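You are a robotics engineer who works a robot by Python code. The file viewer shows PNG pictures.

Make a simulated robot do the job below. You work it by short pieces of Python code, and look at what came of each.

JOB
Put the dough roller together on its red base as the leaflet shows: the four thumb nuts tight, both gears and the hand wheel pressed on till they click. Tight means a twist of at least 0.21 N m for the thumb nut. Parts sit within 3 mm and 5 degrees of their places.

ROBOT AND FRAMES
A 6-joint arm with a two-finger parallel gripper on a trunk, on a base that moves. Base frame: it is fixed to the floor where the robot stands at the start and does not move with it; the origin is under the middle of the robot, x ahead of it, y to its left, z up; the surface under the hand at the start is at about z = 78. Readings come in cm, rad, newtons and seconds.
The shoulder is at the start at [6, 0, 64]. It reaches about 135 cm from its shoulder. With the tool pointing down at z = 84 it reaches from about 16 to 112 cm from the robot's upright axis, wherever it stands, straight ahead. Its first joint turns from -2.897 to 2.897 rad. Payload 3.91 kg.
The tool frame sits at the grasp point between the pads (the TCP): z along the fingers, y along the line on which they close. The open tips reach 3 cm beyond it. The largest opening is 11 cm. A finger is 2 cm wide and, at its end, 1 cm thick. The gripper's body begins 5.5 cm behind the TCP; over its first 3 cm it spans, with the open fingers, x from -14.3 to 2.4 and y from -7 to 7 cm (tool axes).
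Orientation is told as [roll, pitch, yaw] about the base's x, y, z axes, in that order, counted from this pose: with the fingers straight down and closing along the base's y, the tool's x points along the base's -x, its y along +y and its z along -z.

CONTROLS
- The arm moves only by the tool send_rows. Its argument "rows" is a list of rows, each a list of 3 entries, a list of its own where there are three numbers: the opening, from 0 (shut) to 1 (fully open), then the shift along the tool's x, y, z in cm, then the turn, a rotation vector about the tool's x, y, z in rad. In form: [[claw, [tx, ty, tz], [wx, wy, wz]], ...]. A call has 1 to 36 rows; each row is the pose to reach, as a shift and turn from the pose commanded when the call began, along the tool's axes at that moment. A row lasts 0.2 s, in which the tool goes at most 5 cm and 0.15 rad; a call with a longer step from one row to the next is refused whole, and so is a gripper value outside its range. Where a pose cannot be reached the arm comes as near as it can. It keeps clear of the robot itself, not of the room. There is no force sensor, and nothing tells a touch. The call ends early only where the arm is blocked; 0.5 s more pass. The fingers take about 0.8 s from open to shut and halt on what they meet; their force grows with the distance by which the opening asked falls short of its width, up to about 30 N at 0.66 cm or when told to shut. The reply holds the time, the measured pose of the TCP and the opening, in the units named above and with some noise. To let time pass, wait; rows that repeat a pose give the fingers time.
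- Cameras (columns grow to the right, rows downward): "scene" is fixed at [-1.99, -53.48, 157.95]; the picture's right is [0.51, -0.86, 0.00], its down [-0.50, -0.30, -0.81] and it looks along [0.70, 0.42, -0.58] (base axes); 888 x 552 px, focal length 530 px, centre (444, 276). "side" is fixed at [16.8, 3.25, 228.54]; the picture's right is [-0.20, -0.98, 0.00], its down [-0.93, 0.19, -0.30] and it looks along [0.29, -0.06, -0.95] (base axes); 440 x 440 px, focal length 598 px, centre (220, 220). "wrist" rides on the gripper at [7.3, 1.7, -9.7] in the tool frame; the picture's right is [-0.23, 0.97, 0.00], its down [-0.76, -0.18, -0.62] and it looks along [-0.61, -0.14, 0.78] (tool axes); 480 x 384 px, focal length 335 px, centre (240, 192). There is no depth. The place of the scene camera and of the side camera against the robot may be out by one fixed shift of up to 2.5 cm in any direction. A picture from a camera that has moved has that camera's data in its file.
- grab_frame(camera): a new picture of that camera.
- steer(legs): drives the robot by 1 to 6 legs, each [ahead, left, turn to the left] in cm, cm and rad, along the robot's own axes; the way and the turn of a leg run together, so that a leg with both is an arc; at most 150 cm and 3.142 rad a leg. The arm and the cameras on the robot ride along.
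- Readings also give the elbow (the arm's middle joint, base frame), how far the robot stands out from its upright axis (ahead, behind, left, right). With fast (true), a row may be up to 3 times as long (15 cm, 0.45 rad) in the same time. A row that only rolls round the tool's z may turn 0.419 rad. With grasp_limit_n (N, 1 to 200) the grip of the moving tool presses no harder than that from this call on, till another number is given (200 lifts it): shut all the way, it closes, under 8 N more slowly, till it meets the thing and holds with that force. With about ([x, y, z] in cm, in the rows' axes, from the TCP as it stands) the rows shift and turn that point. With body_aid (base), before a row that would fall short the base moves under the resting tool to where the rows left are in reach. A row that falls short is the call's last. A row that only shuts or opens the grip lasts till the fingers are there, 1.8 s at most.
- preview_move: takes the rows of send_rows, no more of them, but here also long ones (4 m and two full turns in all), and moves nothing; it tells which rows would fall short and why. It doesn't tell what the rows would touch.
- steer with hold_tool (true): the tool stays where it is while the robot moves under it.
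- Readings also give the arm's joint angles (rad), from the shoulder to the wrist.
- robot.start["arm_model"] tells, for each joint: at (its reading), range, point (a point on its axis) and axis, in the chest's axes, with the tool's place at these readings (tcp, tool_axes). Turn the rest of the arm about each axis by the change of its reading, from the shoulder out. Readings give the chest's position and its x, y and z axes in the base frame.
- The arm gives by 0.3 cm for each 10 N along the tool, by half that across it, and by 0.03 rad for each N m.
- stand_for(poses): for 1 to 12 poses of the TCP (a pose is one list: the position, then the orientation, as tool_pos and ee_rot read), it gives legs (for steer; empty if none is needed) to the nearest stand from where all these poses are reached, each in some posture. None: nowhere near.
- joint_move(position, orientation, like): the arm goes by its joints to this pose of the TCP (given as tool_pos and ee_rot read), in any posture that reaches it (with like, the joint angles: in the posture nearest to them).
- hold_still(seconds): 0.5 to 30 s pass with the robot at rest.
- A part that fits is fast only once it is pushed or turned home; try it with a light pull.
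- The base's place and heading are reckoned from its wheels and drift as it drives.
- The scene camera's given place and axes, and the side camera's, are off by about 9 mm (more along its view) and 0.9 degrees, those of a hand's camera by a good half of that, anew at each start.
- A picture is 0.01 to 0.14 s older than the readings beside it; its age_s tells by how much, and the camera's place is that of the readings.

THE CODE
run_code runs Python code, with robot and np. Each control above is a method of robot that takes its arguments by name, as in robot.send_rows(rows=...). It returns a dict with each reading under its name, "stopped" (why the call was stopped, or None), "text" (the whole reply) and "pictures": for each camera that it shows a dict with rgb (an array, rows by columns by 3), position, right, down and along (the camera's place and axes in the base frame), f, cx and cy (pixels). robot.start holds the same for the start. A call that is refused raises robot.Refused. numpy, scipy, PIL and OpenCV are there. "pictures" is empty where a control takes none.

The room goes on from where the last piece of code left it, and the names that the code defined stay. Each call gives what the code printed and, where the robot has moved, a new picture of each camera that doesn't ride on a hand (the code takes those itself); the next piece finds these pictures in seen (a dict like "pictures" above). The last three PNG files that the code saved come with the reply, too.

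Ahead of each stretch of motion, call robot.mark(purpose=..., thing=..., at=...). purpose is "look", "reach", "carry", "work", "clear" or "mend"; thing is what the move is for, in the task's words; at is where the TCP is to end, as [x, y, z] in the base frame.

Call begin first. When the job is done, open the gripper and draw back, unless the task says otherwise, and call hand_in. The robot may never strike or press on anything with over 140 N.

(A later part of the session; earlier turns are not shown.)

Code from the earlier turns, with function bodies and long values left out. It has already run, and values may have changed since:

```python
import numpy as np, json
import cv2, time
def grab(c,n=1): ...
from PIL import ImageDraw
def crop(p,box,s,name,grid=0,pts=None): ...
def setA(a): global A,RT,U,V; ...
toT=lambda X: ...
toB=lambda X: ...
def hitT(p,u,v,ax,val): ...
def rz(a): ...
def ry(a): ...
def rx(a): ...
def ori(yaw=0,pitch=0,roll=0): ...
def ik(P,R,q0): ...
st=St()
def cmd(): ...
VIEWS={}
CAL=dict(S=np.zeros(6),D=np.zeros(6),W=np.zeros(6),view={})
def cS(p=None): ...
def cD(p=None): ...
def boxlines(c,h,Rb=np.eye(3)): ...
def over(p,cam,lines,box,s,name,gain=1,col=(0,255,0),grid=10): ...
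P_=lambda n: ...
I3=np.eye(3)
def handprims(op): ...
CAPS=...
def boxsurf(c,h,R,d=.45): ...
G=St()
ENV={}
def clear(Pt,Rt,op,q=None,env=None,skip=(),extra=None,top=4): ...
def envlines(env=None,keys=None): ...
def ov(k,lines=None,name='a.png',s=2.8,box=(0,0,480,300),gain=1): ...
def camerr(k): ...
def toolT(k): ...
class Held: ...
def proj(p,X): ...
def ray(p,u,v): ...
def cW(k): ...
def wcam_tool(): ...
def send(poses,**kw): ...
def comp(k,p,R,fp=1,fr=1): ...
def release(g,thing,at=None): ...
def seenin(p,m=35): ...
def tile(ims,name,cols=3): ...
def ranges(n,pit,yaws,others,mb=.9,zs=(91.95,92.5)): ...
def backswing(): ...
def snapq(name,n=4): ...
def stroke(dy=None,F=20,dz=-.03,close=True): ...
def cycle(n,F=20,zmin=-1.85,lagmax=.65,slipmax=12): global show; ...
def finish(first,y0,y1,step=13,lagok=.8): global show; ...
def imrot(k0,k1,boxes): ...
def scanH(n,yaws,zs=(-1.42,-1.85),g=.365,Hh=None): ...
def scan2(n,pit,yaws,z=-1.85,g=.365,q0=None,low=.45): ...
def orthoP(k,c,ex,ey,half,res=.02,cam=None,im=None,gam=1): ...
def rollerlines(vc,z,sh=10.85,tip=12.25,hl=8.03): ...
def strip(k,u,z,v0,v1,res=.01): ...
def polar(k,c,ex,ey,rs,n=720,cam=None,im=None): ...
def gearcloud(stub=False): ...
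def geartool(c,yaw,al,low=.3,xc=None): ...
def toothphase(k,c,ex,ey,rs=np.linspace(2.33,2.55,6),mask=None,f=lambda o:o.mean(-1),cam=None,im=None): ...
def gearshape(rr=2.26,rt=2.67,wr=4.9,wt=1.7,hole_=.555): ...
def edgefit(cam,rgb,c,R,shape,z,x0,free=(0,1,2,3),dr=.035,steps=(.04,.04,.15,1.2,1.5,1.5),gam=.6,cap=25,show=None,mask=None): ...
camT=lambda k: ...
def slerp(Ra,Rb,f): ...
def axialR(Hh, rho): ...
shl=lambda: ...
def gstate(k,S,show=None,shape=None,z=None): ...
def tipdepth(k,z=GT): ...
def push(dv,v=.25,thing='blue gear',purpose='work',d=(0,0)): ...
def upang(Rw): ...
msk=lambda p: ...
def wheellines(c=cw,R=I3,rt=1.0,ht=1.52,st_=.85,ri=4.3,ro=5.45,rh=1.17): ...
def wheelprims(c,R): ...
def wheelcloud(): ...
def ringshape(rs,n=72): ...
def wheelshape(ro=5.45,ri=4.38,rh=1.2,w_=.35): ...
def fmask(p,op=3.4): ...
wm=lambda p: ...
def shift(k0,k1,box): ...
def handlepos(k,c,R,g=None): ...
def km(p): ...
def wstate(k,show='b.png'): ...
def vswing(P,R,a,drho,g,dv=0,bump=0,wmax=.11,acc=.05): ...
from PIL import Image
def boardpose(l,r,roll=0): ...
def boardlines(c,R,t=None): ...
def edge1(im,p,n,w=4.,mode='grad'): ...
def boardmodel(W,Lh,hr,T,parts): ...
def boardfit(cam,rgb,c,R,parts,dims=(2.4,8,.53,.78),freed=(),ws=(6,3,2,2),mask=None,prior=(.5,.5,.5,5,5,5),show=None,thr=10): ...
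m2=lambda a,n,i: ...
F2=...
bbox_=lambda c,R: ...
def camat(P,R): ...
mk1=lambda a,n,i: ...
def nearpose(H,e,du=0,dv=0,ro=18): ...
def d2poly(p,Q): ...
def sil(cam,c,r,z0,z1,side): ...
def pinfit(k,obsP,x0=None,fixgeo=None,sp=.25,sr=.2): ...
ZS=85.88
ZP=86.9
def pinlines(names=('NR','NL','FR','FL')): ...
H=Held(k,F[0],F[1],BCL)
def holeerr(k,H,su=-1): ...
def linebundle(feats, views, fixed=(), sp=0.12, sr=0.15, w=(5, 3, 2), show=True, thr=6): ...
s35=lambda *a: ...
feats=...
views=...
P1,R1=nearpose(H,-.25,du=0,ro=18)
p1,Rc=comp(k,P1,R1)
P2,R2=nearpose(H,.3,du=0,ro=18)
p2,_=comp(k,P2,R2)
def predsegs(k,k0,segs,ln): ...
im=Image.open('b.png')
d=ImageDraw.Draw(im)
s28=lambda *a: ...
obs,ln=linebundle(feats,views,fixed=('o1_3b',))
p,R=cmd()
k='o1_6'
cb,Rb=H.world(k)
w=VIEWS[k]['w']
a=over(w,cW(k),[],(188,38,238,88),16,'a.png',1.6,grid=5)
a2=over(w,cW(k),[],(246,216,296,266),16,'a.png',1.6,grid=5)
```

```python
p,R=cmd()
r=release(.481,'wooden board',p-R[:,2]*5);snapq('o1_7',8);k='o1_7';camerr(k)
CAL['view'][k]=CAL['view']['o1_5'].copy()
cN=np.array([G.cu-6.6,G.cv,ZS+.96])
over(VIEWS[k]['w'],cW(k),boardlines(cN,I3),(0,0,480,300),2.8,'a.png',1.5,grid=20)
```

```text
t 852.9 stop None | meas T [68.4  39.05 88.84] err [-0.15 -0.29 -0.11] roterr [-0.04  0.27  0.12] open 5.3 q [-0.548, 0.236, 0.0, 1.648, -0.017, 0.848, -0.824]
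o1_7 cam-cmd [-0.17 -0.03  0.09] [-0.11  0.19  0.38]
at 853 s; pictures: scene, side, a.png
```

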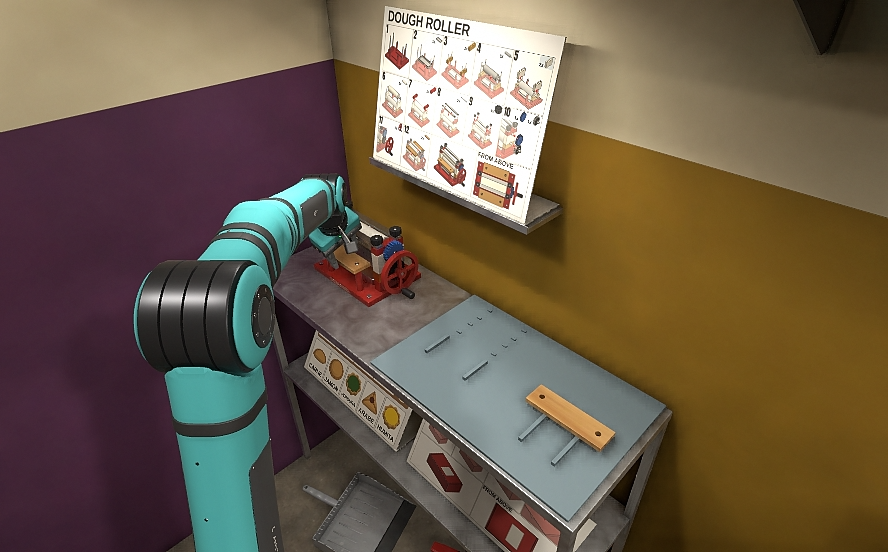

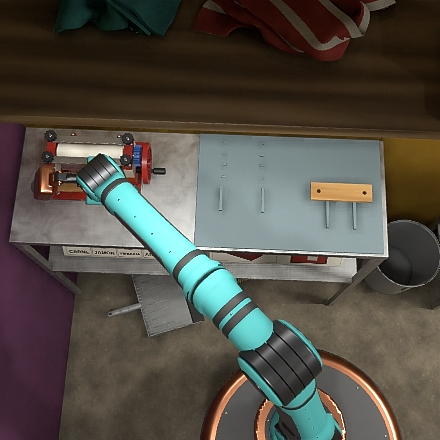

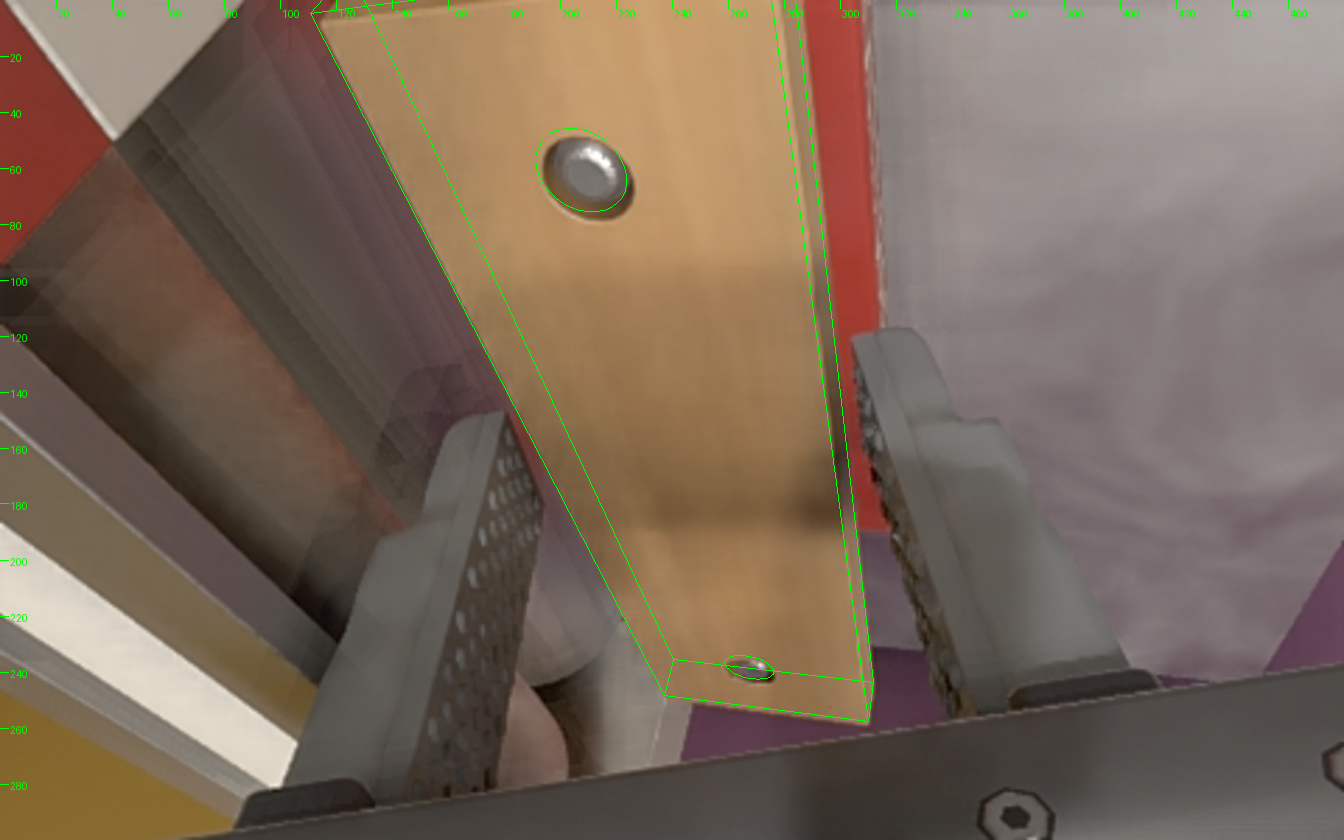

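```python
ENV['boardN']=bbox_(cN,I3)
cand=seenin((87.7,62.2,84),m=20)
print(len(cand),cand[:12],cand[-12:])
print([c for c in cand if c[1][:2] in('wh','g1','g2')])
print(seenin((87.7,40,78),m=20)[:25])
```

```text
50 [(np.float64(23.2), 'nD_e23', 51, 58), (np.float64(23.2), 'nD_e23_24', 51, 58), (np.float64(25.0), 'nD_e19', 56, 154), (np.float64(25.0), 'nD_e20', 52, 152), (np.float64(25.1), 'nD_e15', 54, 153), (np.float64(25.1), 'nD_e16', 55, 153), (np.float64(25.1), 'nD_e21', 55, 153), (np.float64(25.1), 'nD_e22', 55, 151), (np.float64(25.2), 'nD_e11', 54, 152), (np.float64(25.2), 'nD_e13', 54, 155), (np.float64(25.2), 'nD_e14', 57, 153), (np.float64(25.2), 'nD_e17', 56, 152)] [(np.float64(48.5), 'g2_6', 183, 145), (np.float64(48.9), 'g2_4', 181, 145), (np.float64(49.0), 'g2_7', 182, 144), (np.float64(49.6), 'wh_11', 203, 92), (np.float64(49.8), 'wh_10', 198, 101), (np.float64(50.0), 'wh_6', 196, 106), (np.float64(50.2), 'wh_7', 196, 103), (np.float64(50.2), 'wh_8', 197, 104), (np.float64(50.8), 'wh_5', 197, 107), (np.float64(51.1), 'g2_3', 188, 145), (np.float64(52.3), 'wh_9', 200, 177), (np.float64(52.9), 'wh_4', 197, 110)]
[(np.float64(45.8), 'g1_5', 170, 80), (np.float64(45.8), 'g1_6', 170, 79), (np.float64(46.1), 'g1_8', 171, 81), (np.float64(46.2), 'g1_7', 172, 79), (np.float64(46.3), 'g1_4', 171, 81), (np.float64(48.3), 'g1_3', 174, 82), (np.float64(48.3), 'g2_5', 182, 146), (np.float64(48.5), 'g2_6', 183, 145), (np.float64(48.9), 'g2_4', 181, 145), (np.float64(49.0), 'g2_7', 182, 144), (np.float64(49.6), 'wh_11', 203, 92), (np.float64(49.8), 'wh_10', 198, 101), (np.float64(50.0), 'wh_6', 196, 106), (np.float64(50.2), 'wh_7', 196, 103), (np.float64(50.2), 'wh_8', 197, 104), (np.float64(50.8), 'wh_5', 197, 107), (np.float64(51.1), 'g2_3', 188, 145), (np.float64(52.3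), 'wh_9', 200, 177), (np.float64(52.9), 'wh_4', 197, 110)]
[(np.float64(20.3), 'tray4', 44, 111), (np.float64(22.5), 's_6', 75, 170), (np.float64(22.8), 's_5', 77, 169), (np.float64(25.1), 'o1_7', 33, 64), (np.float64(25.3), 'o1_6', 33, 65), (np.float64(25.5), 'o1_5', 37, 61), (np.float64(25.6), 'g2_5', 90, 82), (np.float64(25.8), 'g2_6', 92, 81), (np.float64(25.8), 's_4', 101, 159), (np.float64(26.1), 'o1_4', 44, 56), (np.float64(26.2), 'g2_4', 93, 81), (np.float64(26.3), 'g2_7', 93, 81), (np.float64(26.9), 'nD_s14', 421, 72), (np.float64(26.9), 'nD_s15', 418, 73), (np.float64(26.9), 'nD_s18', 419, 74), (np.float64(26.9), 'nD_s19', 418, 73), (np.float64(26.9), 'nD_s21', 420, 73), (np.float64(26.9), 'nD_s23', 419, 72), (np.float64(27.0), 'nD_s11', 418, 70), (np.float64(27.0), 'nD_s12', 419, 71), (np.float64(27.0), 'nD_s16', 418, 73), (np.float64(27.0), 'nD_s20', 417, 73), (np.float64(27.0), 'nD_s22', 418, 73), (np.float64(27.0), 'nD_s7', 420, 72), (np.float64(27.1), 'nD_s10', 418, 72)]
at 853 s; pictures: none, as the robot has not moved
```

```python
def walllines(uw=87.7,lw=62.2):
    return [toB(np.array([[uw,lw,z] for z in np.linspace(76,112,19)])),toB(np.array([[uw,v_,78.] for v_ in np.linspace(28,62,18)]))]
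ims=[over(VIEWS[k]['w'],cW(k),walllines(),(0,0,480,300),1.7,'a.png',1.6,grid=20) for k in('nD_e20','g1_5','g2_5','wh_9','s_5','nD_s20')]
tile(ims,'a.png',2)
```

```text
at 853 s; pictures: a.png
```

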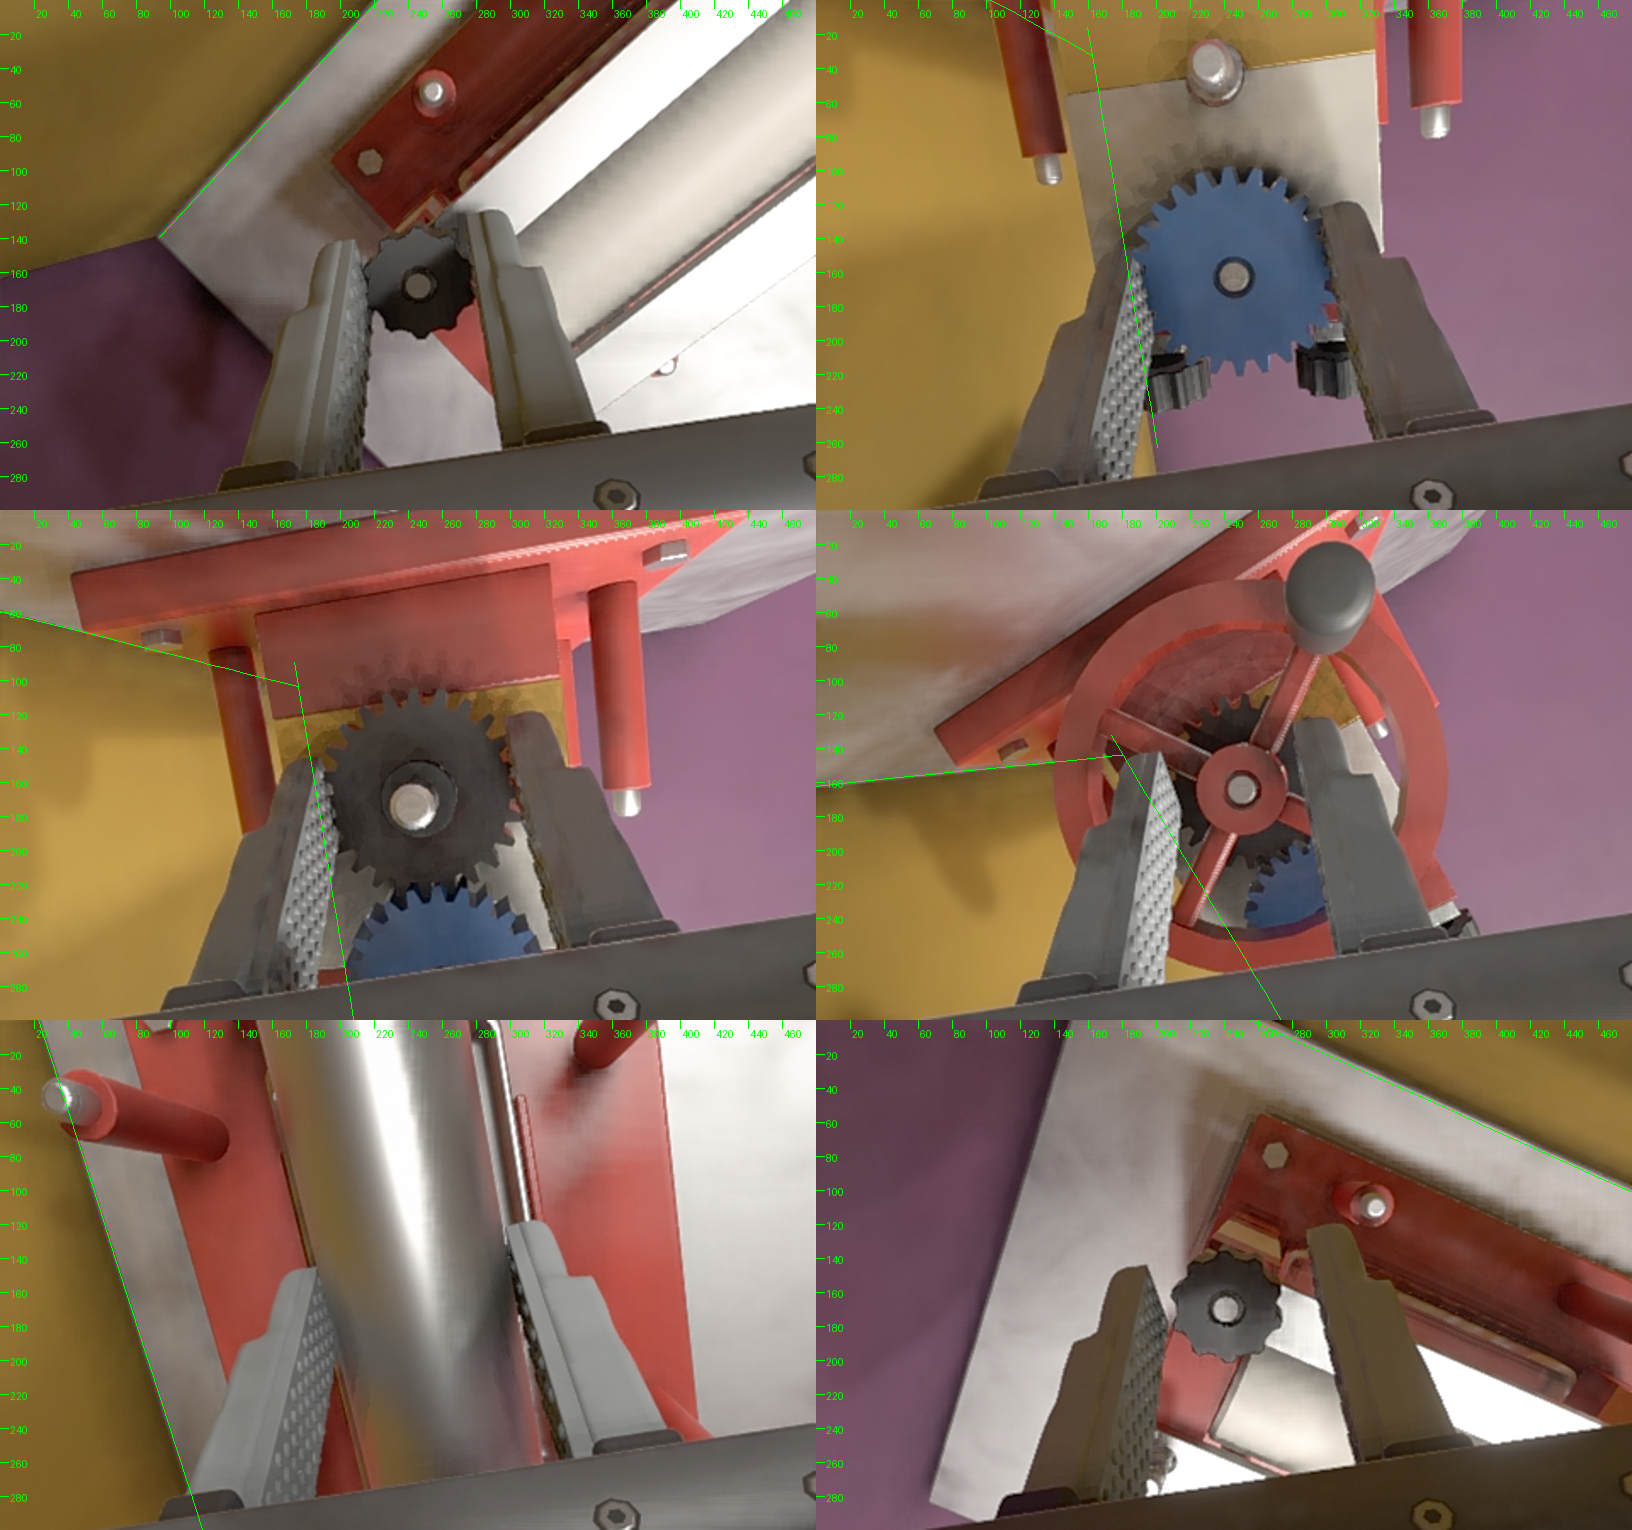

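```python
def cornerpts(cam,im,uw=88.,lw=62.3,zs=np.arange(78.6,125,.5),box=None):
    E=[];im=im.astype(np.float32)
    for z in zs:
        X=toB(np.array([uw,lw,z]))
        if (X-cam['position'])@cam['along']<3: continue
        a=proj(cam,X);b=proj(cam,toB(np.array([uw,lw,z+.1])));t=(b-a)/np.linalg.norm(b-a);N=np.array([-t[1],t[0]])
        if not(8<a[0]<im.shape[1]-8 and 8<a[1]<im.shape[0]-8): continue
        s,g=edge1(im,a,N,7)
        if s is None: continue
        p=a+s*N;c1=im[int(p[1]+2.5*N[1]),int(p[0]+2.5*N[0])];c2=im[int(p[1]-2.5*N[1]),int(p[0]-2.5*N[0])]
        och=lambda c:c[0]>c[1]>c[2]*1.7 and c[0]>25;pur=lambda c:c[2]>c[1]*1.15 and c[0]>c[1]*1.25
        if (och(c1) and pur(c2)) or (och(c2) and pur(c1)): E.append(p)
    return np.array(E)
rows=[]
for k in [c[1] for c in cand]+['o1_3b','o1_4']:
    cam=cW(k);E=cornerpts(cam,VIEWS[k]['w']['rgb'])
    if len(E)<3: continue
    o=toT(cam['position']);D=np.array([toT(ray(cam,*e)[1]) for e in E]);an=np.median(np.arctan2(D[:,0],D[:,1]))
    rows.append((k,o[0],o[1],an,len(E)));print(k,o.round(1),np.degrees(an).round(2),len(E),'u at v=62.3:',round(o[0]+(62.3-o[1])*np.tan(an),2))
cam=cS(VIEWS['o1_0']['s']);E=cornerpts(cam,VIEWS['o1_0']['s']['rgb']);o=toT(cam['position']);D=np.array([toT(ray(cam,*e)[1]) for e in E]);an=np.median(np.arctan2(D[:,0],D[:,1]));print('scene',o,np.degrees(an),len(E),o[0]+(62.3-o[1])*np.tan(an))
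A=np.array([[np.cos(r_[3]),-np.sin(r_[3])] for r_ in rows]);b=np.array([np.cos(r_[3])*r_[1]-np.sin(r_[3])*r_[2] for r_ in rows]);x=np.linalg.lstsq(A,b,rcond=None)[0];print(x,(A@x-b).round(2))
```

```text
nD_e23 [ 81.   48.4 107.6] 26.68 19 u at v=62.3: 87.99
nD_e23_24 [ 81.   48.4 107.6] 26.68 19 u at v=62.3: 87.99
nD_e19 [ 80.2  47.6 107.5] 28.31 20 u at v=62.3: 88.09
nD_e20 [ 80.1  47.5 107.6] 28.09 20 u at v=62.3: 88.0
nD_e15 [ 80.1  47.6 107.7] 28.18 20 u at v=62.3: 88.02
nD_e16 [ 80.1  47.6 107.7] 28.15 20 u at v=62.3: 87.97
nD_e21 [ 80.1  47.5 107.6] 28.06 20 u at v=62.3: 88.02
nD_e22 [ 80.1  47.5 107.7] 28.09 20 u at v=62.3: 87.98
nD_e11 [ 80.1  47.5 107.7] 28.04 20 u at v=62.3: 87.97
nD_e13 [ 80.2  47.4 107.8] 28.07 20 u at v=62.3: 88.12
nD_e14 [ 80.1  47.6 107.7] 28.24 21 u at v=62.3: 87.99
nD_e17 [ 80.2  47.6 107.8] 28.02 20 u at v=62.3: 88.04
nD_e18 [ 80.1  47.4 107.7] 28.29 20 u at v=62.3: 88.12
nD_e5 [ 80.1  47.5 107.8] 28.18 20 u at v=62.3: 88.06
nD_e6 [ 80.3  47.6 107.9] 27.7 20 u at v=62.3: 88.02
nD_e10 [ 80.1  47.5 107.9] 28.04 20 u at v=62.3: 87.99
nD_e12 [ 80.1  47.6 107.8] 28.11 21 u at v=62.3: 87.98
nD_e9 [ 80.2  47.5 107.8] 27.92 20 u at v=62.3: 87.98
nD_e3 [ 80.2  47.5 107.9] 27.95 21 u at v=62.3: 88.07
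nD_e8 [ 80.2  47.5 107.9] 27.94 21 u at v=62.3: 88.03
nD_e1 [ 80.1  47.6 108. ] 28.16 21 u at v=62.3: 87.99
nD_e1f [ 80.1  47.6 108. ] 28.16 21 u at v=62.3: 87.99
nD_e2 [ 80.1  47.5 108. ] 28.05 21 u at v=62.3: 88.01
nD_e4 [ 80.1  47.5 108.1] 28.16 21 u at v=62.3: 88.03
nD_e7 [ 80.2  47.6 108. ] 28.13 21 u at v=62.3: 88.08
b2_3 [ 72.3  48.7 110.7] 48.4 23 u at v=62.3: 87.58
b2_4 [ 72.2  48.9 110.3] 48.89 25 u at v=62.3: 87.6
w2_3 [ 73.2  48.8 111.9] 46.88 24 u at v=62.3: 87.66
nB_s3 [ 74.2  27.2 107.1] 21.76 15 u at v=62.3: 88.18
nB_5 [ 74.1  27.1 107.4] 21.68 15 u at v=62.3: 88.11
nB_3 [ 74.2  27.1 108.9] 21.52 17 u at v=62.3: 88.11
g1_5 [74.3 15.  87.1] 16.44 11 u at v=62.3: 88.23
g1_6 [74.3 14.9 87.3] 16.31 12 u at v=62.3: 88.21
g1_8 [74.2 14.7 87. ] 16.42 13 u at v=62.3: 88.21
g1_7 [74.3 14.5 87.2] 16.41 12 u at v=62.3: 88.38
g1_4 [74.2 14.5 87.1] 16.37 11 u at v=62.3: 88.3
g1_3 [74.6 12.3 87. ] 15.28 13 u at v=62.3: 88.22
wh_11 [75.2 11.7 83. ] 14.41 45 u at v=62.3: 88.16
wh_10 [74.9 11.8 83.1] 14.76 39 u at v=62.3: 88.15
wh_6 [74.9 11.8 83.2] 14.79 46 u at v=62.3: 88.23
wh_7 [74.9 11.5 83.2] 14.63 44 u at v=62.3: 88.13
wh_8 [75.  11.5 83.2] 14.6 17 u at v=62.3: 88.19
wh_5 [74.9 11.  83. ] 14.57 44 u at v=62.3: 88.28
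wh_4 [74.6  8.9 83.4] 14.35 4 u at v=62.3: 88.24
scene [ 11.06 -52.91 156.71] 33.73959580692258 76 88.01670054236237
[88.42 63.04] [ 0.05  0.05 -0.06  0.02  0.    0.04  0.01  0.04  0.05 -0.08  0.03 -0.01 -0.09 -0.03  0.01  0.03  0.04  0.04 -0.03 -0.    0.03  0.03  0.02 -0.   -0.05  0.   -0.02 -0.02 -0.05  0.01  0.02 -0.02 -0.01
 -0.01 -0.17 -0.09 -0.    0.07  0.07 -0.    0.09  0.03 -0.05 -0.01]
at 853 s; pictures: none, as the robot has not moved
```

```python
print(CAPS)
def handlines(k):
    P,R=toolT(k);op=VIEWS[k]['r']['opening'];L=[]
    for n,c,h,Rr in handprims(op): L+=boxlines(P+R@np.array(c,float),np.array(h,float),R@Rr)
    return [toB(l) for l in L]
ks=[k for k in VIEWS if 's' in VIEWS[k]];print(ks)
def handshot(k,which,w=40,s=10,lines=True):
    cam=cS(VIEWS[k]['s']) if which=='s' else cD(VIEWS[k]['d']);P,R=toolT(k);u,v_=proj(cam,toB(P-R[:,2]*6)).astype(int)
    return over(VIEWS[k][which],cam,handlines(k) if lines else [],(u-w,v_-w,u+w,v_+w),s,'a.png',1.3,grid=0)
tile([handshot('o1_0','s',50,8,False),handshot('o1_0','s',50,8),handshot('start','s',50,8,False),handshot('start','s',50,8)],'a.png',2)
```

```text
[('neck', (0, 0, -12), (0, 0, -13), 3.4), ('neck2', (0, 0, -14), (0, 0, -19), 3.8), ('arm1', (-3, 0, -14.3), (-8.4, 0, -13.4), 1.3), ('arm2', (-8.4, 0, -13.2), (-11, 0.6, -11), 1.7), ('carm', (3, 0.7, -13.2), (7.8, 1.8, -12.2), 0.6), ('cable', (3.3, 1.5, -14.2), (8.3, 2.6, -13.3), 0.45)]
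['start', 'leaf1', 'tray0', 'tray1', 'tray2', 'tray3', 'tray4', 'tray5', 'tray6', 'pre', 'b1_0', 'b1_1', 'b1_2', 'b1_3', 'b1_4', 'b1_5', 'b2_0', 'b2_2', 'b2_3', 'b2_4', 'b2_5', 's_0', 's_1', 's_3', 's_4', 's_5', 's_6', 'w1_0', 'w1_2', 'w1_3', 'w1_5', 'w2_0', 'w2_2', 'w2_3', 'w2_5', 'wr_0', 'wr_1', 'wr_2', 'wr_3', 'wr_5', 'r1_0', 'r1_2', 'r1_3', 'r1_5', 'r2_0', 'r2_2', 'r2_3', 'r2_5', 't2_0', 't2_2', 't2_3', 't2_5', 't2_6', 't1_0', 't1_2', 't1_3', 't1_5', 'nA_0', 'nA_2', 'nA_3', 'nA_4', 'nA_5', 'nA_6', 'nA_e2', 'nA_e3', 'nA_e4', 'nA_e5', 'nA_e6', 'nA_e7', 'nA_e8', 'nA_e9', 'nA_e10', 'nA_e11', 'nA_e12', 'nA_e13', 'nA_e14', 'nA_e15', 'nB_0', 'nB_2', 'nB_3', 'nB_5', 'nD_0', 'nD_2', 'nD_3', 'nD_4', 'nD_e1f', 'nC_0', 'nC_2', 'nC_3', 'nC_4', 'g1_0', 'g1_2', 'g1_3', 'g2_0', 'g2_2', 'g2_3', 'wh_0', 'wh_2', 'wh_3', 'wh_4', 'wh_8', 'wh_9', 'wh_10', 'wh_11', 'o1_0']
at 853 s; pictures: a.png
```

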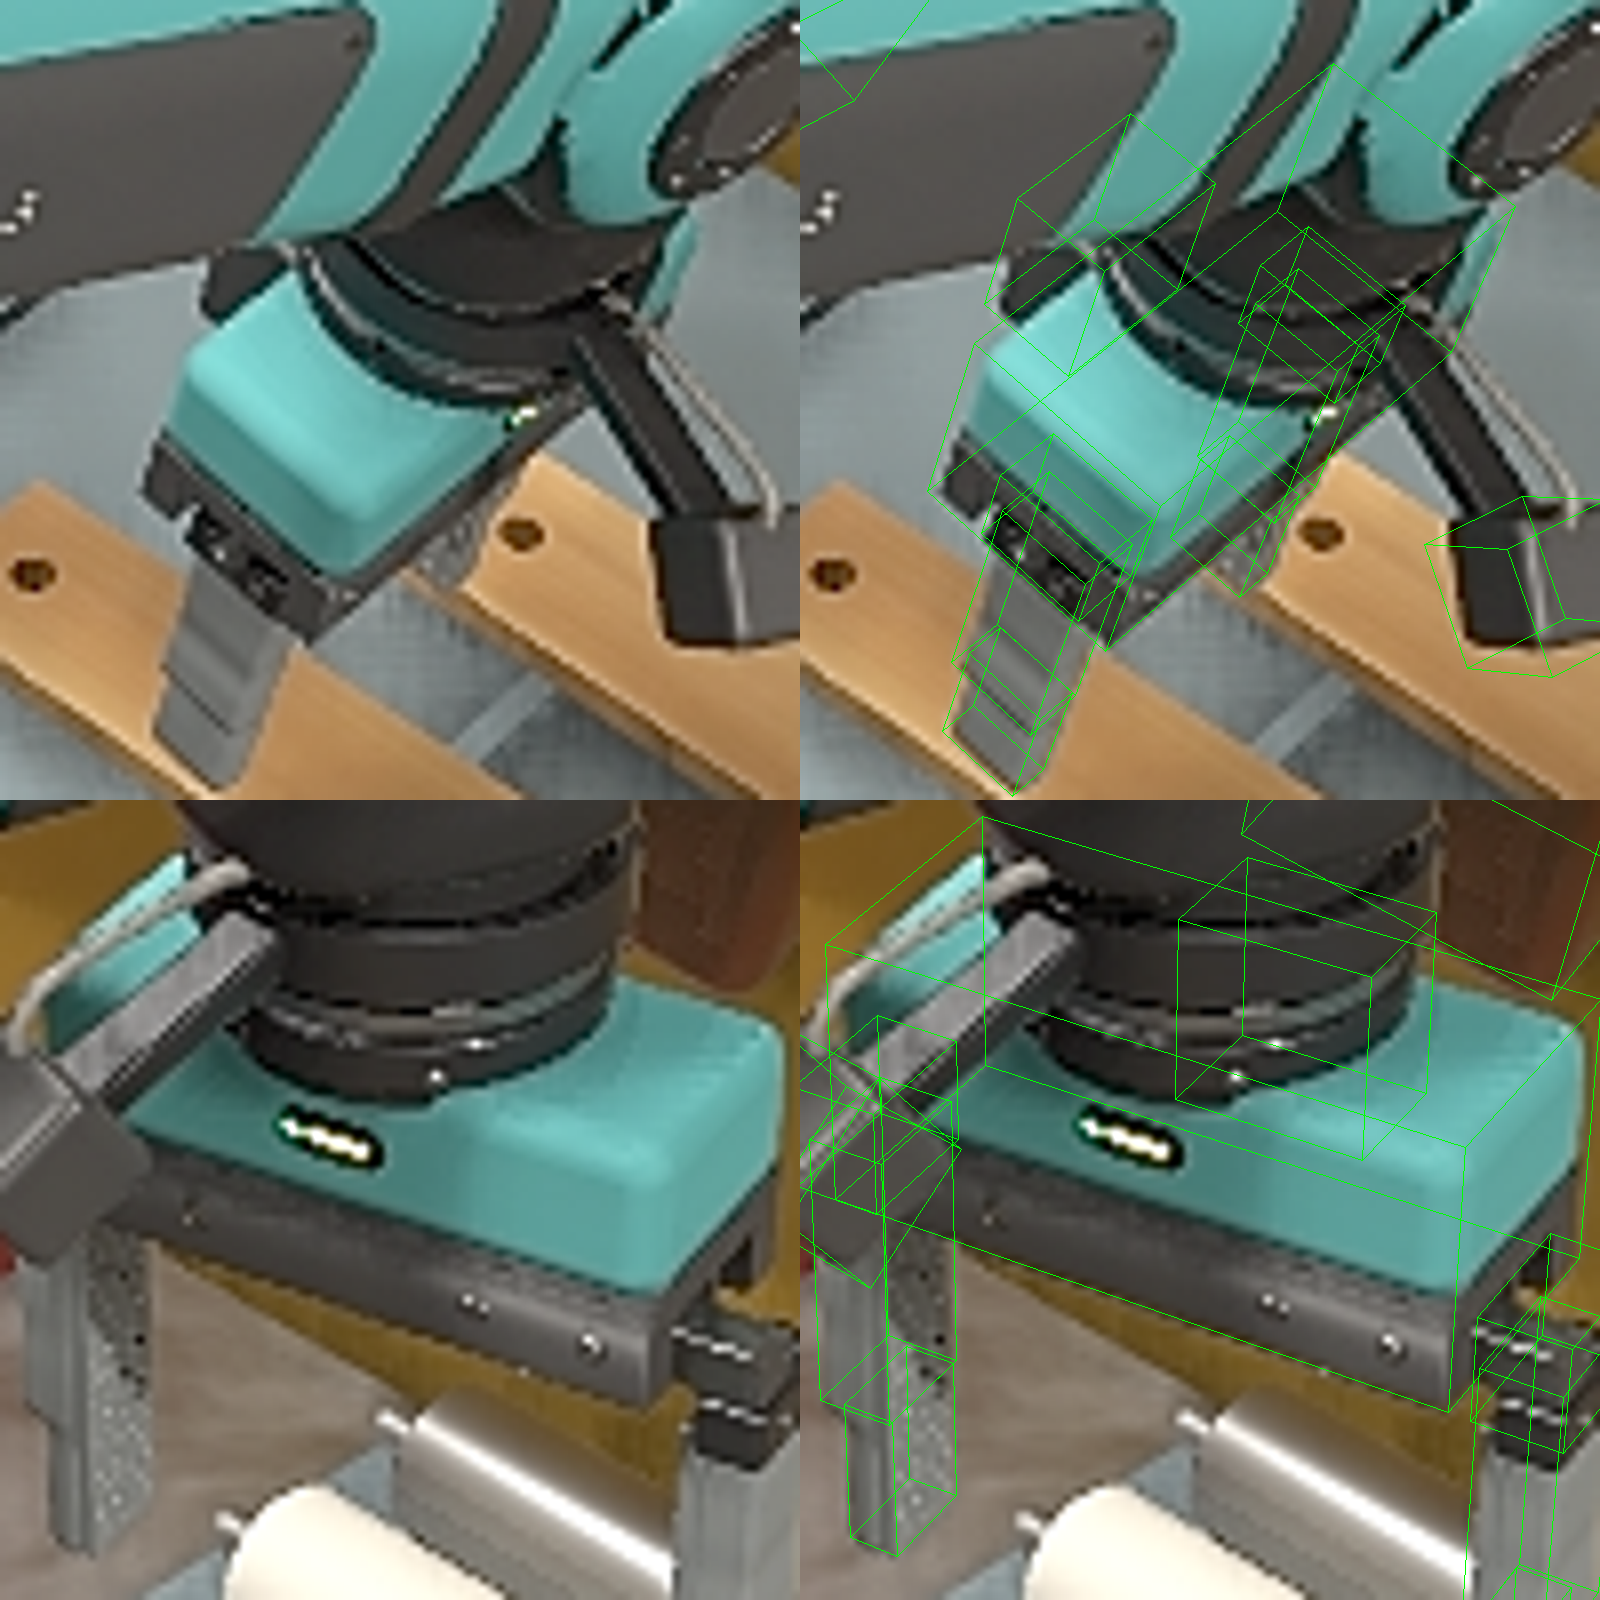

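```python
k='o1_7';cam=wcam_tool();w=VIEWS[k]['w'];op=VIEWS[k]['r']['opening'];print(op)
im=Image.new('RGB',(1500,900))
def toolortho(k,x0,ys,zs,res=.0125):
    Y,Z=np.meshgrid(np.arange(*ys,res),np.arange(*zs,res));uv=proj(wcam_tool(),np.stack([0*Y+x0,Y,Z],-1).reshape(-1,3)).reshape(*Y.shape,2)
    o=cv2.remap(VIEWS[k]['w']['rgb'].astype(np.float32),(uv[...,0]-.5).astype(np.float32),(uv[...,1]-.5).astype(np.float32),cv2.INTER_CUBIC).clip(0,255)
    im=Image.fromarray((255*(o/255)**.65).astype(np.uint8));d=ImageDraw.Draw(im);op=VIEWS[k]['r']['opening']
    for s in(-1,1):
        d.line([((s*y-ys[0])/res,(z-zs[0])/res) for y,z in((op/2,-5),(op/2,3),(op/2+1,3),(op/2+1,0),(op/2+1.44,0),(op/2+1.44,-5))],fill=(0,255,0))
    return im
tile([toolortho('o1_7',1,(-5,5),(-5,4)),toolortho('o1_0',1,(-5,5),(-5,4))],'a.png',2)
```

```text
5.3
at 853 s; pictures: a.png
```

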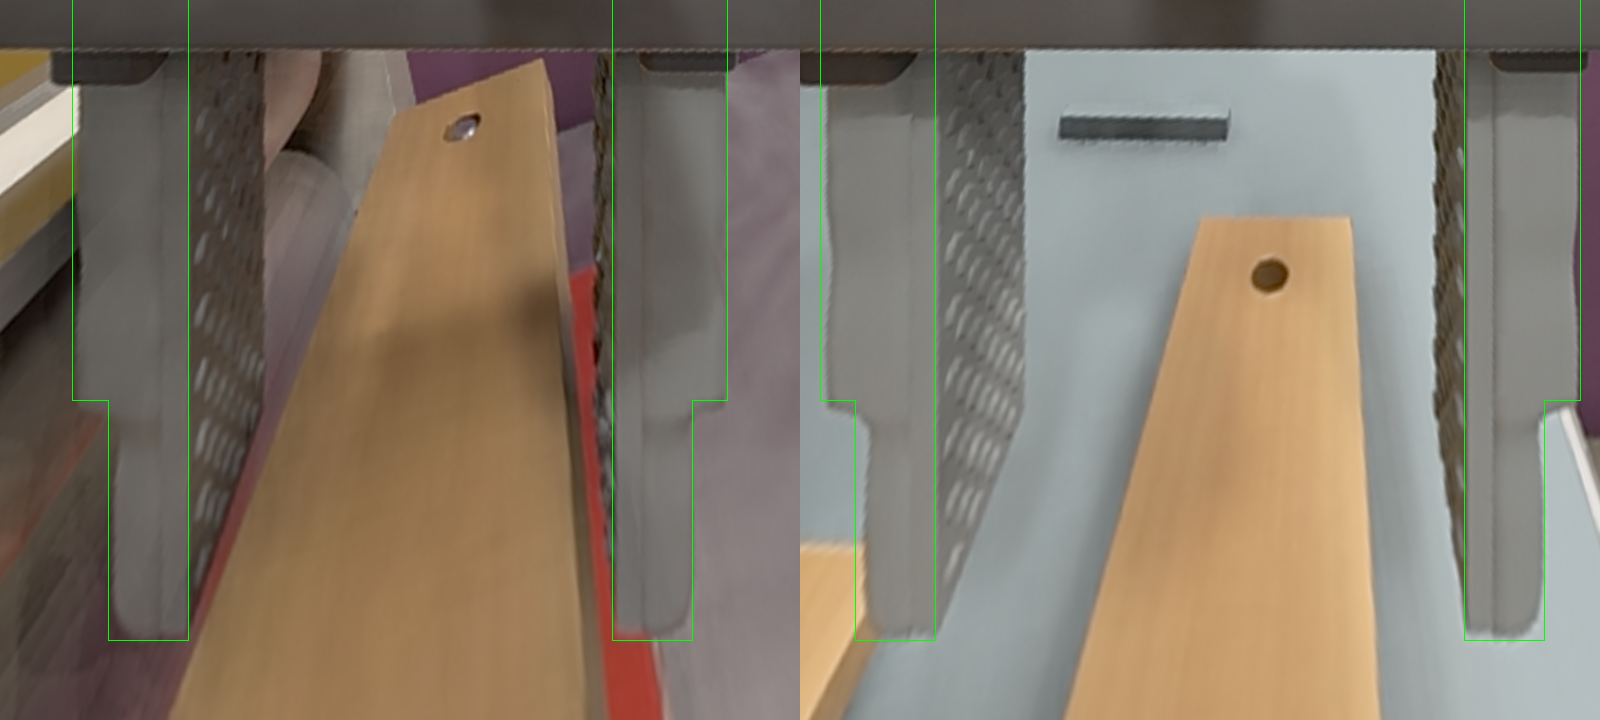

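```python
ENV['wall']=[('b',np.array([88.4+16,-15,125.]),np.array([16,105,125.]),I3)]
ENV['lwall']=[('b',np.array([50,63.0+10,125.]),np.array([60,10,125.]),I3)]
ENV['tieF']=[('b',np.array([78.42,40.82,91.76]),np.array([.91,10.6,.23]),I3)]
BT=.96;BCL=boxsurf((0,0,-BT/2),np.array([2.4,8,BT/2]),I3,.3)
def endgrip(c,R,beta=12,d=.6,ax=-.85):
    Rg=R@ori(90,-beta);A=c+R[:,1]*8;return A-Rg@[ax,0,3-d],Rg
def farboard(e,th,al,psi,du=0,dv=0):
    Rb=rz(-psi)@rx(th)@ry(-al);return np.array([G.cu+6.6+du,G.cv-6+dv,ZP-e])+Rb@[0,6,BT],Rb
Pg2,Rg2=endgrip(*F2[:2]);print(Pg2,Rg2);H2=Held((Pg2,Rg2),F2[0],F2[1],BCL)
qg,_=ik(toB(Pg2),RT@Rg2,st.q);print(np.degrees(qg).round(),clear(Pg2,Rg2,6.,qg,top=4))
qf=st.q
for e,th,al,psi in((.7,12,6,4.4),(.7,12,7,4.6),(.7,11.5,7,4.7),(.7,12,8,4.9),(.7,12,5,4.2),(.75,12,6.5,4.6),(.55,24,0,0)):
    cb,Rb=farboard(e,th,al,psi);P,R=H2.tool(cb,Rb);qf,er=ik(toB(P),RT@R,qf)
    print(e,th,al,psi,'L hole',(cb+Rb@[0,6,-BT]-[G.cu+6.6,G.cv+6,ZP]).round(2),'TCP',P,round(er,2),np.degrees(qf).round(),'\n     ',clear(P,R,4.75,qf,extra=H2.cloud,skip=('pins','board2'),top=7))
```

```text
[ 71.17 -15.73  83.  ] [[-0.01 -1.   -0.  ]
 [-0.98  0.01 -0.21]
 [ 0.21 -0.   -0.98]]
[  8.   5.   0. 111. -13.  66. -79.] [(0.6, 'board2', 'tip'), (1.17, 'mat', 'tip'), (1.85, 'table', 'tip'), (2.65, 'rails', 'tip')]
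0.7 12 6 4.4 L hole [ 0.9  -0.3   1.79] TCP [82.81 47.46 92.43] 0.0 [-30.  38.   0.  51.  -4.  87. -42.] 
      [(0.03, 'nutFL', 'fing'), (0.05, 'tieF', 'fing'), (0.13, 'pegs', 'held'), (0.38, 'wall', 'body'), (0.45, 'redL', 'tip'), (0.5, 'whiteR', 'held'), (0.51, 'whiteL', 'tip')]
0.7 12 7 4.6 L hole [ 0.94 -0.3   1.79] TCP [82.79 47.46 92.42] 0.0 [-30.  38.   0.  52.  -5.  86. -41.] 
      [(-0.02, 'tieF', 'fing'), (-0.01, 'nutFL', 'fing'), (0.12, 'pegs', 'held'), (0.43, 'redL', 'tip'), (0.48, 'wall', 'body'), (0.51, 'whiteL', 'tip'), (0.52, 'whiteR', 'held')]
0.7 11.5 7 4.7 L hole [ 0.96 -0.28  1.69] TCP [82.82 47.52 92.31] 0.0 [-30.  38.   0.  51.  -5.  86. -41.] 
      [(-0.14, 'tieF', 'fing'), (-0.06, 'nutFL', 'fing'), (0.13, 'pegs', 'held'), (0.37, 'redL', 'fing'), (0.45, 'wall', 'body'), (0.49, 'whiteL', 'tip'), (0.53, 'whiteR', 'held')]
0.7 12 8 4.9 L hole [ 1.   -0.31  1.79] TCP [82.8  47.47 92.42] 0.0 [-30.  38.   0.  52.  -6.  85. -40.] 
      [(-0.09, 'tieF', 'fing'), (-0.05, 'nutFL', 'fing'), (0.12, 'pegs', 'held'), (0.4, 'redL', 'tip'), (0.52, 'whiteL', 'tip'), (0.55, 'whiteR', 'held'), (0.57, 'wall', 'body')]
0.7 12 5 4.2 L hole [ 0.86 -0.29  1.79] TCP [82.82 47.46 92.44] 0.0 [-30.  39.   0.  50.  -4.  88. -42.] 
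      [(0.08, 'nutFL', 'fing'), (0.08, 'tieF', 'tip'), (0.13, 'pegs', 'held'), (0.27, 'wall', 'body'), (0.48, 'redL', 'tip'), (0.49, 'whiteR', 'held'), (0.52, 'whiteL', 'tip')]
0.75 12 6.5 4.6 L hole [ 0.94 -0.3   1.74] TCP [82.82 47.46 92.38] 0.0 [-30.  38.   0.  51.  -5.  86. -41.] 
      [(-0.04, 'tieF', 'fing'), (0.01, 'nutFL', 'fing'), (0.08, 'pegs', 'held'), (0.41, 'wall', 'body'), (0.44, 'redL', 'tip'), (0.52, 'whiteL', 'tip'), (0.52, 'whiteR', 'held')]
0.55 24 0 0 L hole [ 0.   -1.04  4.33] TCP [82.2  45.89 95.09] 0.0 [-26.  35.   0.  55.   9.  83. -51.] 
      [(-3.11, 'leaflet', 'forearm'), (-0.04, 'tieF', 'tip'), (0.12, 'shelf', 'forearm'), (0.14, 'pegs', 'held'), (0.28, 'whiteR', 'held'), (0.6, 'wall', 'body'), (1.05, 'brassR', 'held')]
at 853 s; pictures: none, as the robot has not moved
```

```python
def allclear(P,R,op,q,H=None,skip=(),top=30,keys=None):
    c=clear(P,R,op,q,extra=None if H is None else H.cloud,skip=skip,top=top);return [x for x in c if (x[0]<1.2 or x[1] in('shelf','leaflet','lwall','wall'))]
for beta,ax in((12,-1.3),(14,-1.3),(10,-1.3),(15,-1.6)):
  Pg2,Rg2=endgrip(*F2[:2],beta,.6,ax);H2=Held((Pg2,Rg2),F2[0],F2[1],BCL);print('beta',beta,ax)
  for e,th,al,psi in((.7,13,6,4.8),(.7,13.5,6,4.9)):
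    cb,Rb=farboard(e,th,al,psi);P,R=H2.tool(cb,Rb);qf,er=ik(toB(P),RT@R,qf)
    print(e,th,al,psi,'L hole',(cb+Rb@[0,6,-BT]-[G.cu+6.6,G.cv+6,ZP]).round(2),'TCP',P,round(er,2),np.degrees(qf).round(),'\n     ',allclear(P,R,4.75,qf,H2,('pins','board2','pegs')))
print([ (n,ENV[n][0][1],ENV[n][0][2],ENV[n][0][3].round(2)) for n in('leaflet','shelf')])
v=VIEWS['o1_0']
over(v['s'],cS(v['s']),envlines(keys=['leaflet','shelf']),(350,0,580,245),4.5,'a.png',grid=20)
```

```text
beta 12 -1.3
0.7 13 6 4.8 L hole [ 0.98 -0.35  2.  ] TCP [82.84 46.9  92.64] 0.0 [-29.  38.   0.  52.  -4.  85. -42.] 
      [(0.1, 'tieF', 'tip'), (0.29, 'shelf', 'forearm'), (0.34, 'wall', 'body'), (0.52, 'whiteR', 'held'), (0.57, 'nutFL', 'fing'), (0.89, 'leaflet', 'forearm'), (0.98, 'redL', 'tip'), (1.0, 'whiteL', 'tip'), (1.09, 'brassR', 'held'), (1.5, 'lwall', 'copper')]
0.7 13.5 6 4.9 L hole [ 1.   -0.37  2.1 ] TCP [82.86 46.84 92.75] 0.0 [-29.  37.   0.  53.  -3.  85. -42.] 
      [(0.14, 'tieF', 'tip'), (0.21, 'shelf', 'forearm'), (0.33, 'wall', 'body'), (0.52, 'whiteR', 'held'), (0.63, 'nutFL', 'fing'), (0.75, 'leaflet', 'forearm'), (1.02, 'redL', 'tip'), (1.03, 'whiteL', 'tip'), (1.09, 'brassR', 'held'), (1.6, 'lwall', 'copper')]
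beta 14 -1.3
0.7 13 6 4.8 L hole [ 0.98 -0.35  2.  ] TCP [82.84 46.98 92.69] 0.0 [-30.  38.   0.  51.  -5.  88. -41.] 
      [(0.12, 'tieF', 'tip'), (0.31, 'wall', 'body'), (0.45, 'nutFL', 'fing'), (0.52, 'whiteR', 'held'), (0.76, 'shelf', 'forearm'), (0.93, 'redL', 'tip'), (1.01, 'whiteL', 'tip'), (1.09, 'brassR', 'held'), (1.18, 'lwall', 'copper'), (1.41, 'leaflet', 'forearm')]
0.7 13.5 6 4.9 L hole [ 1.   -0.37  2.1 ] TCP [82.86 46.92 92.79] 0.0 [-30.  38.   0.  51.  -5.  87. -41.] 
      [(0.14, 'tieF', 'tip'), (0.29, 'wall', 'body'), (0.52, 'nutFL', 'fing'), (0.52, 'whiteR', 'held'), (0.65, 'shelf', 'forearm'), (0.97, 'redL', 'tip'), (1.04, 'whiteL', 'tip'), (1.09, 'brassR', 'held'), (1.25, 'leaflet', 'forearm'), (1.28, 'lwall', 'copper')]
beta 10 -1.3
0.7 13 6 4.8 L hole [ 0.98 -0.35  2.  ] TCP [82.83 46.81 92.59] 0.0 [-29.  37.   0.  54.  -2.  83. -42.] 
      [(-0.11, 'shelf', 'forearm'), (0.1, 'tieF', 'tip'), (0.38, 'wall', 'body'), (0.43, 'leaflet', 'forearm'), (0.52, 'whiteR', 'held'), (0.67, 'nutFL', 'fing'), (0.99, 'redL', 'tip'), (0.99, 'whiteL', 'tip'), (1.09, 'brassR', 'held'), (1.83, 'lwall', 'copper')]
0.7 13.5 6 4.9 L hole [ 1.   -0.37  2.1 ] TCP [82.85 46.76 92.7 ] 0.0 [-29.  37.   0.  54.  -2.  83. -42.] 
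      [(-0.16, 'shelf', 'forearm'), (0.11, 'tieF', 'tip'), (0.31, 'leaflet', 'forearm'), (0.36, 'wall', 'body'), (0.52, 'whiteR', 'held'), (0.73, 'nutFL', 'fing'), (1.02, 'redL', 'tip'), (1.02, 'whiteL', 'tip'), (1.09, 'brassR', 'held'), (1.94, 'lwall', 'copper')]
beta 15 -1.6
0.7 13 6 4.8 L hole [ 0.98 -0.35  2.  ] TCP [82.81 46.73 92.72] 0.0 [-30.  39.   0.  51.  -6.  89. -41.] 
      [(0.09, 'tieF', 'tip'), (0.33, 'wall', 'body'), (0.52, 'whiteR', 'held'), (0.67, 'nutFL', 'fing'), (0.83, 'shelf', 'forearm'), (1.09, 'brassR', 'held'), (1.19, 'redL', 'tip'), (1.33, 'lwall', 'copper'), (1.49, 'leaflet', 'forearm')]
0.7 13.5 6 4.9 L hole [ 1.   -0.37  2.1 ] TCP [82.83 46.67 92.82] 0.0 [-30.  38.   0.  51.  -5.  88. -41.] 
      [(0.11, 'tieF', 'tip'), (0.31, 'wall', 'body'), (0.52, 'whiteR', 'held'), (0.72, 'shelf', 'forearm'), (0.73, 'nutFL', 'fing'), (1.09, 'brassR', 'held'), (1.32, 'leaflet', 'forearm'), (1.43, 'lwall', 'copper')]
[('leaflet', array([ 81.4,  15.6, 125.3]), array([ 0.6, 21.4, 15.3]), array([[ 0.98,  0.  ,  0.21],
       [ 0.  ,  1.  ,  0.  ],
       [-0.21,  0.  ,  0.98]])), ('shelf', array([ 82.75,  15.6 , 109.67]), array([ 5.75, 22.2 ,  0.92]), array([[1., 0., 0.],
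       [0., 1., 0.],
       [0., 0., 1.]]))]
at 853 s; pictures: a.png
```

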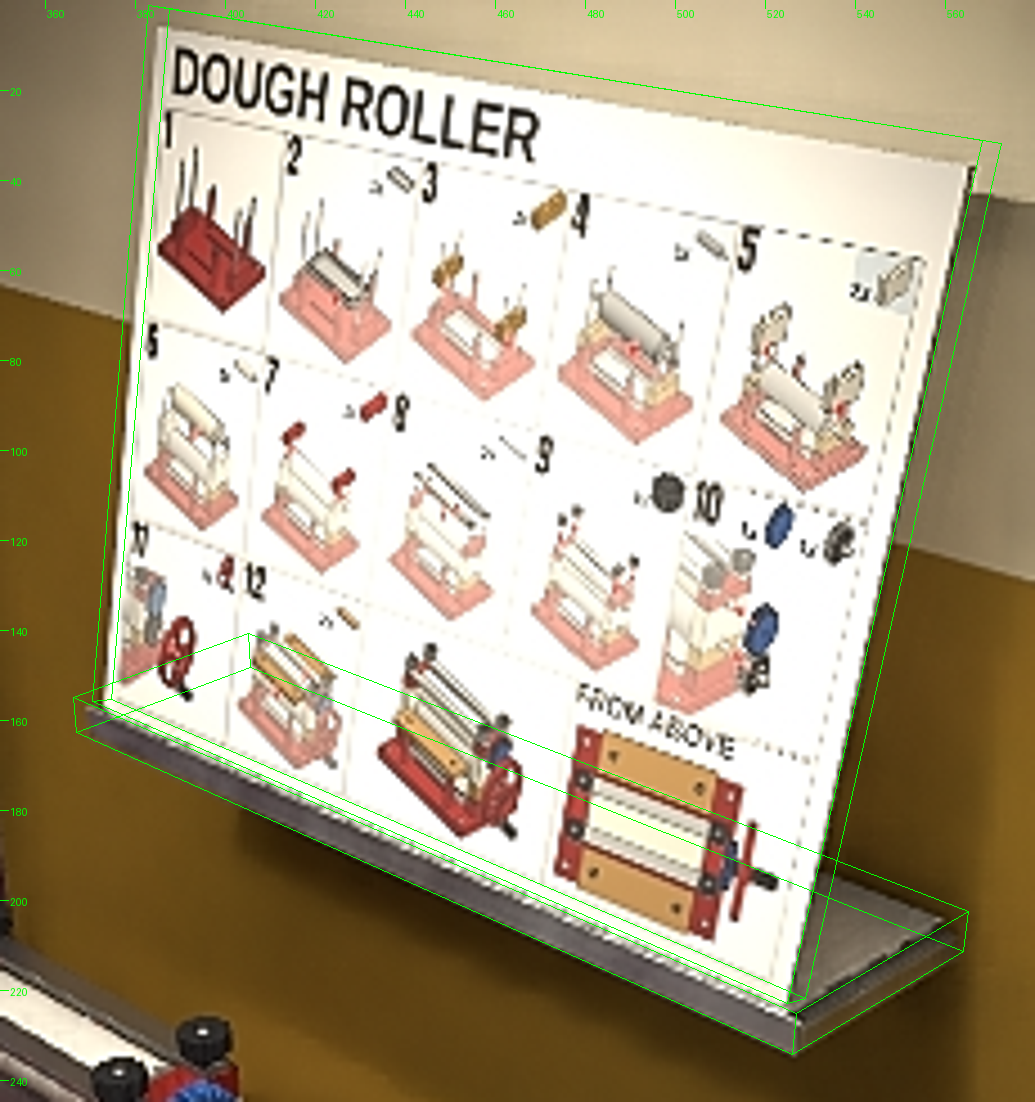

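```python
s=grab('scene',12);cam=cS(s)
crop(s,(362,146,386,170),35,'a.png',2)
print(P_('shT'),P_('shB'))
for px,z in(((369.3,156.8),110.36),((370.3,162.6),108.68)):
    print(hitT(cam,*px,0,77.15).round(2),hitT(cam,*px,2,z).round(2))
print('leaflet low left',hitT(cam,373.8,155.8,2,110.6),'top left',hitT(cam,385.4,6.2,1,36.0),'low right',hitT(cam,525.5,222,2,110.6))
```

```text
[ 77.02  -6.5  110.36] [ 77.18  -6.55 108.68]
[ 77.15  36.97 110.38] [ 77.18  37.01 110.36]
[ 77.15  36.81 109.06] [ 77.68  37.53 108.68]
leaflet low left [ 77.87  36.25 110.6 ] top left [ 83.8   36.   139.61] low right [ 77.71  -5.75 110.6 ]
at 853 s; pictures: a.png
```

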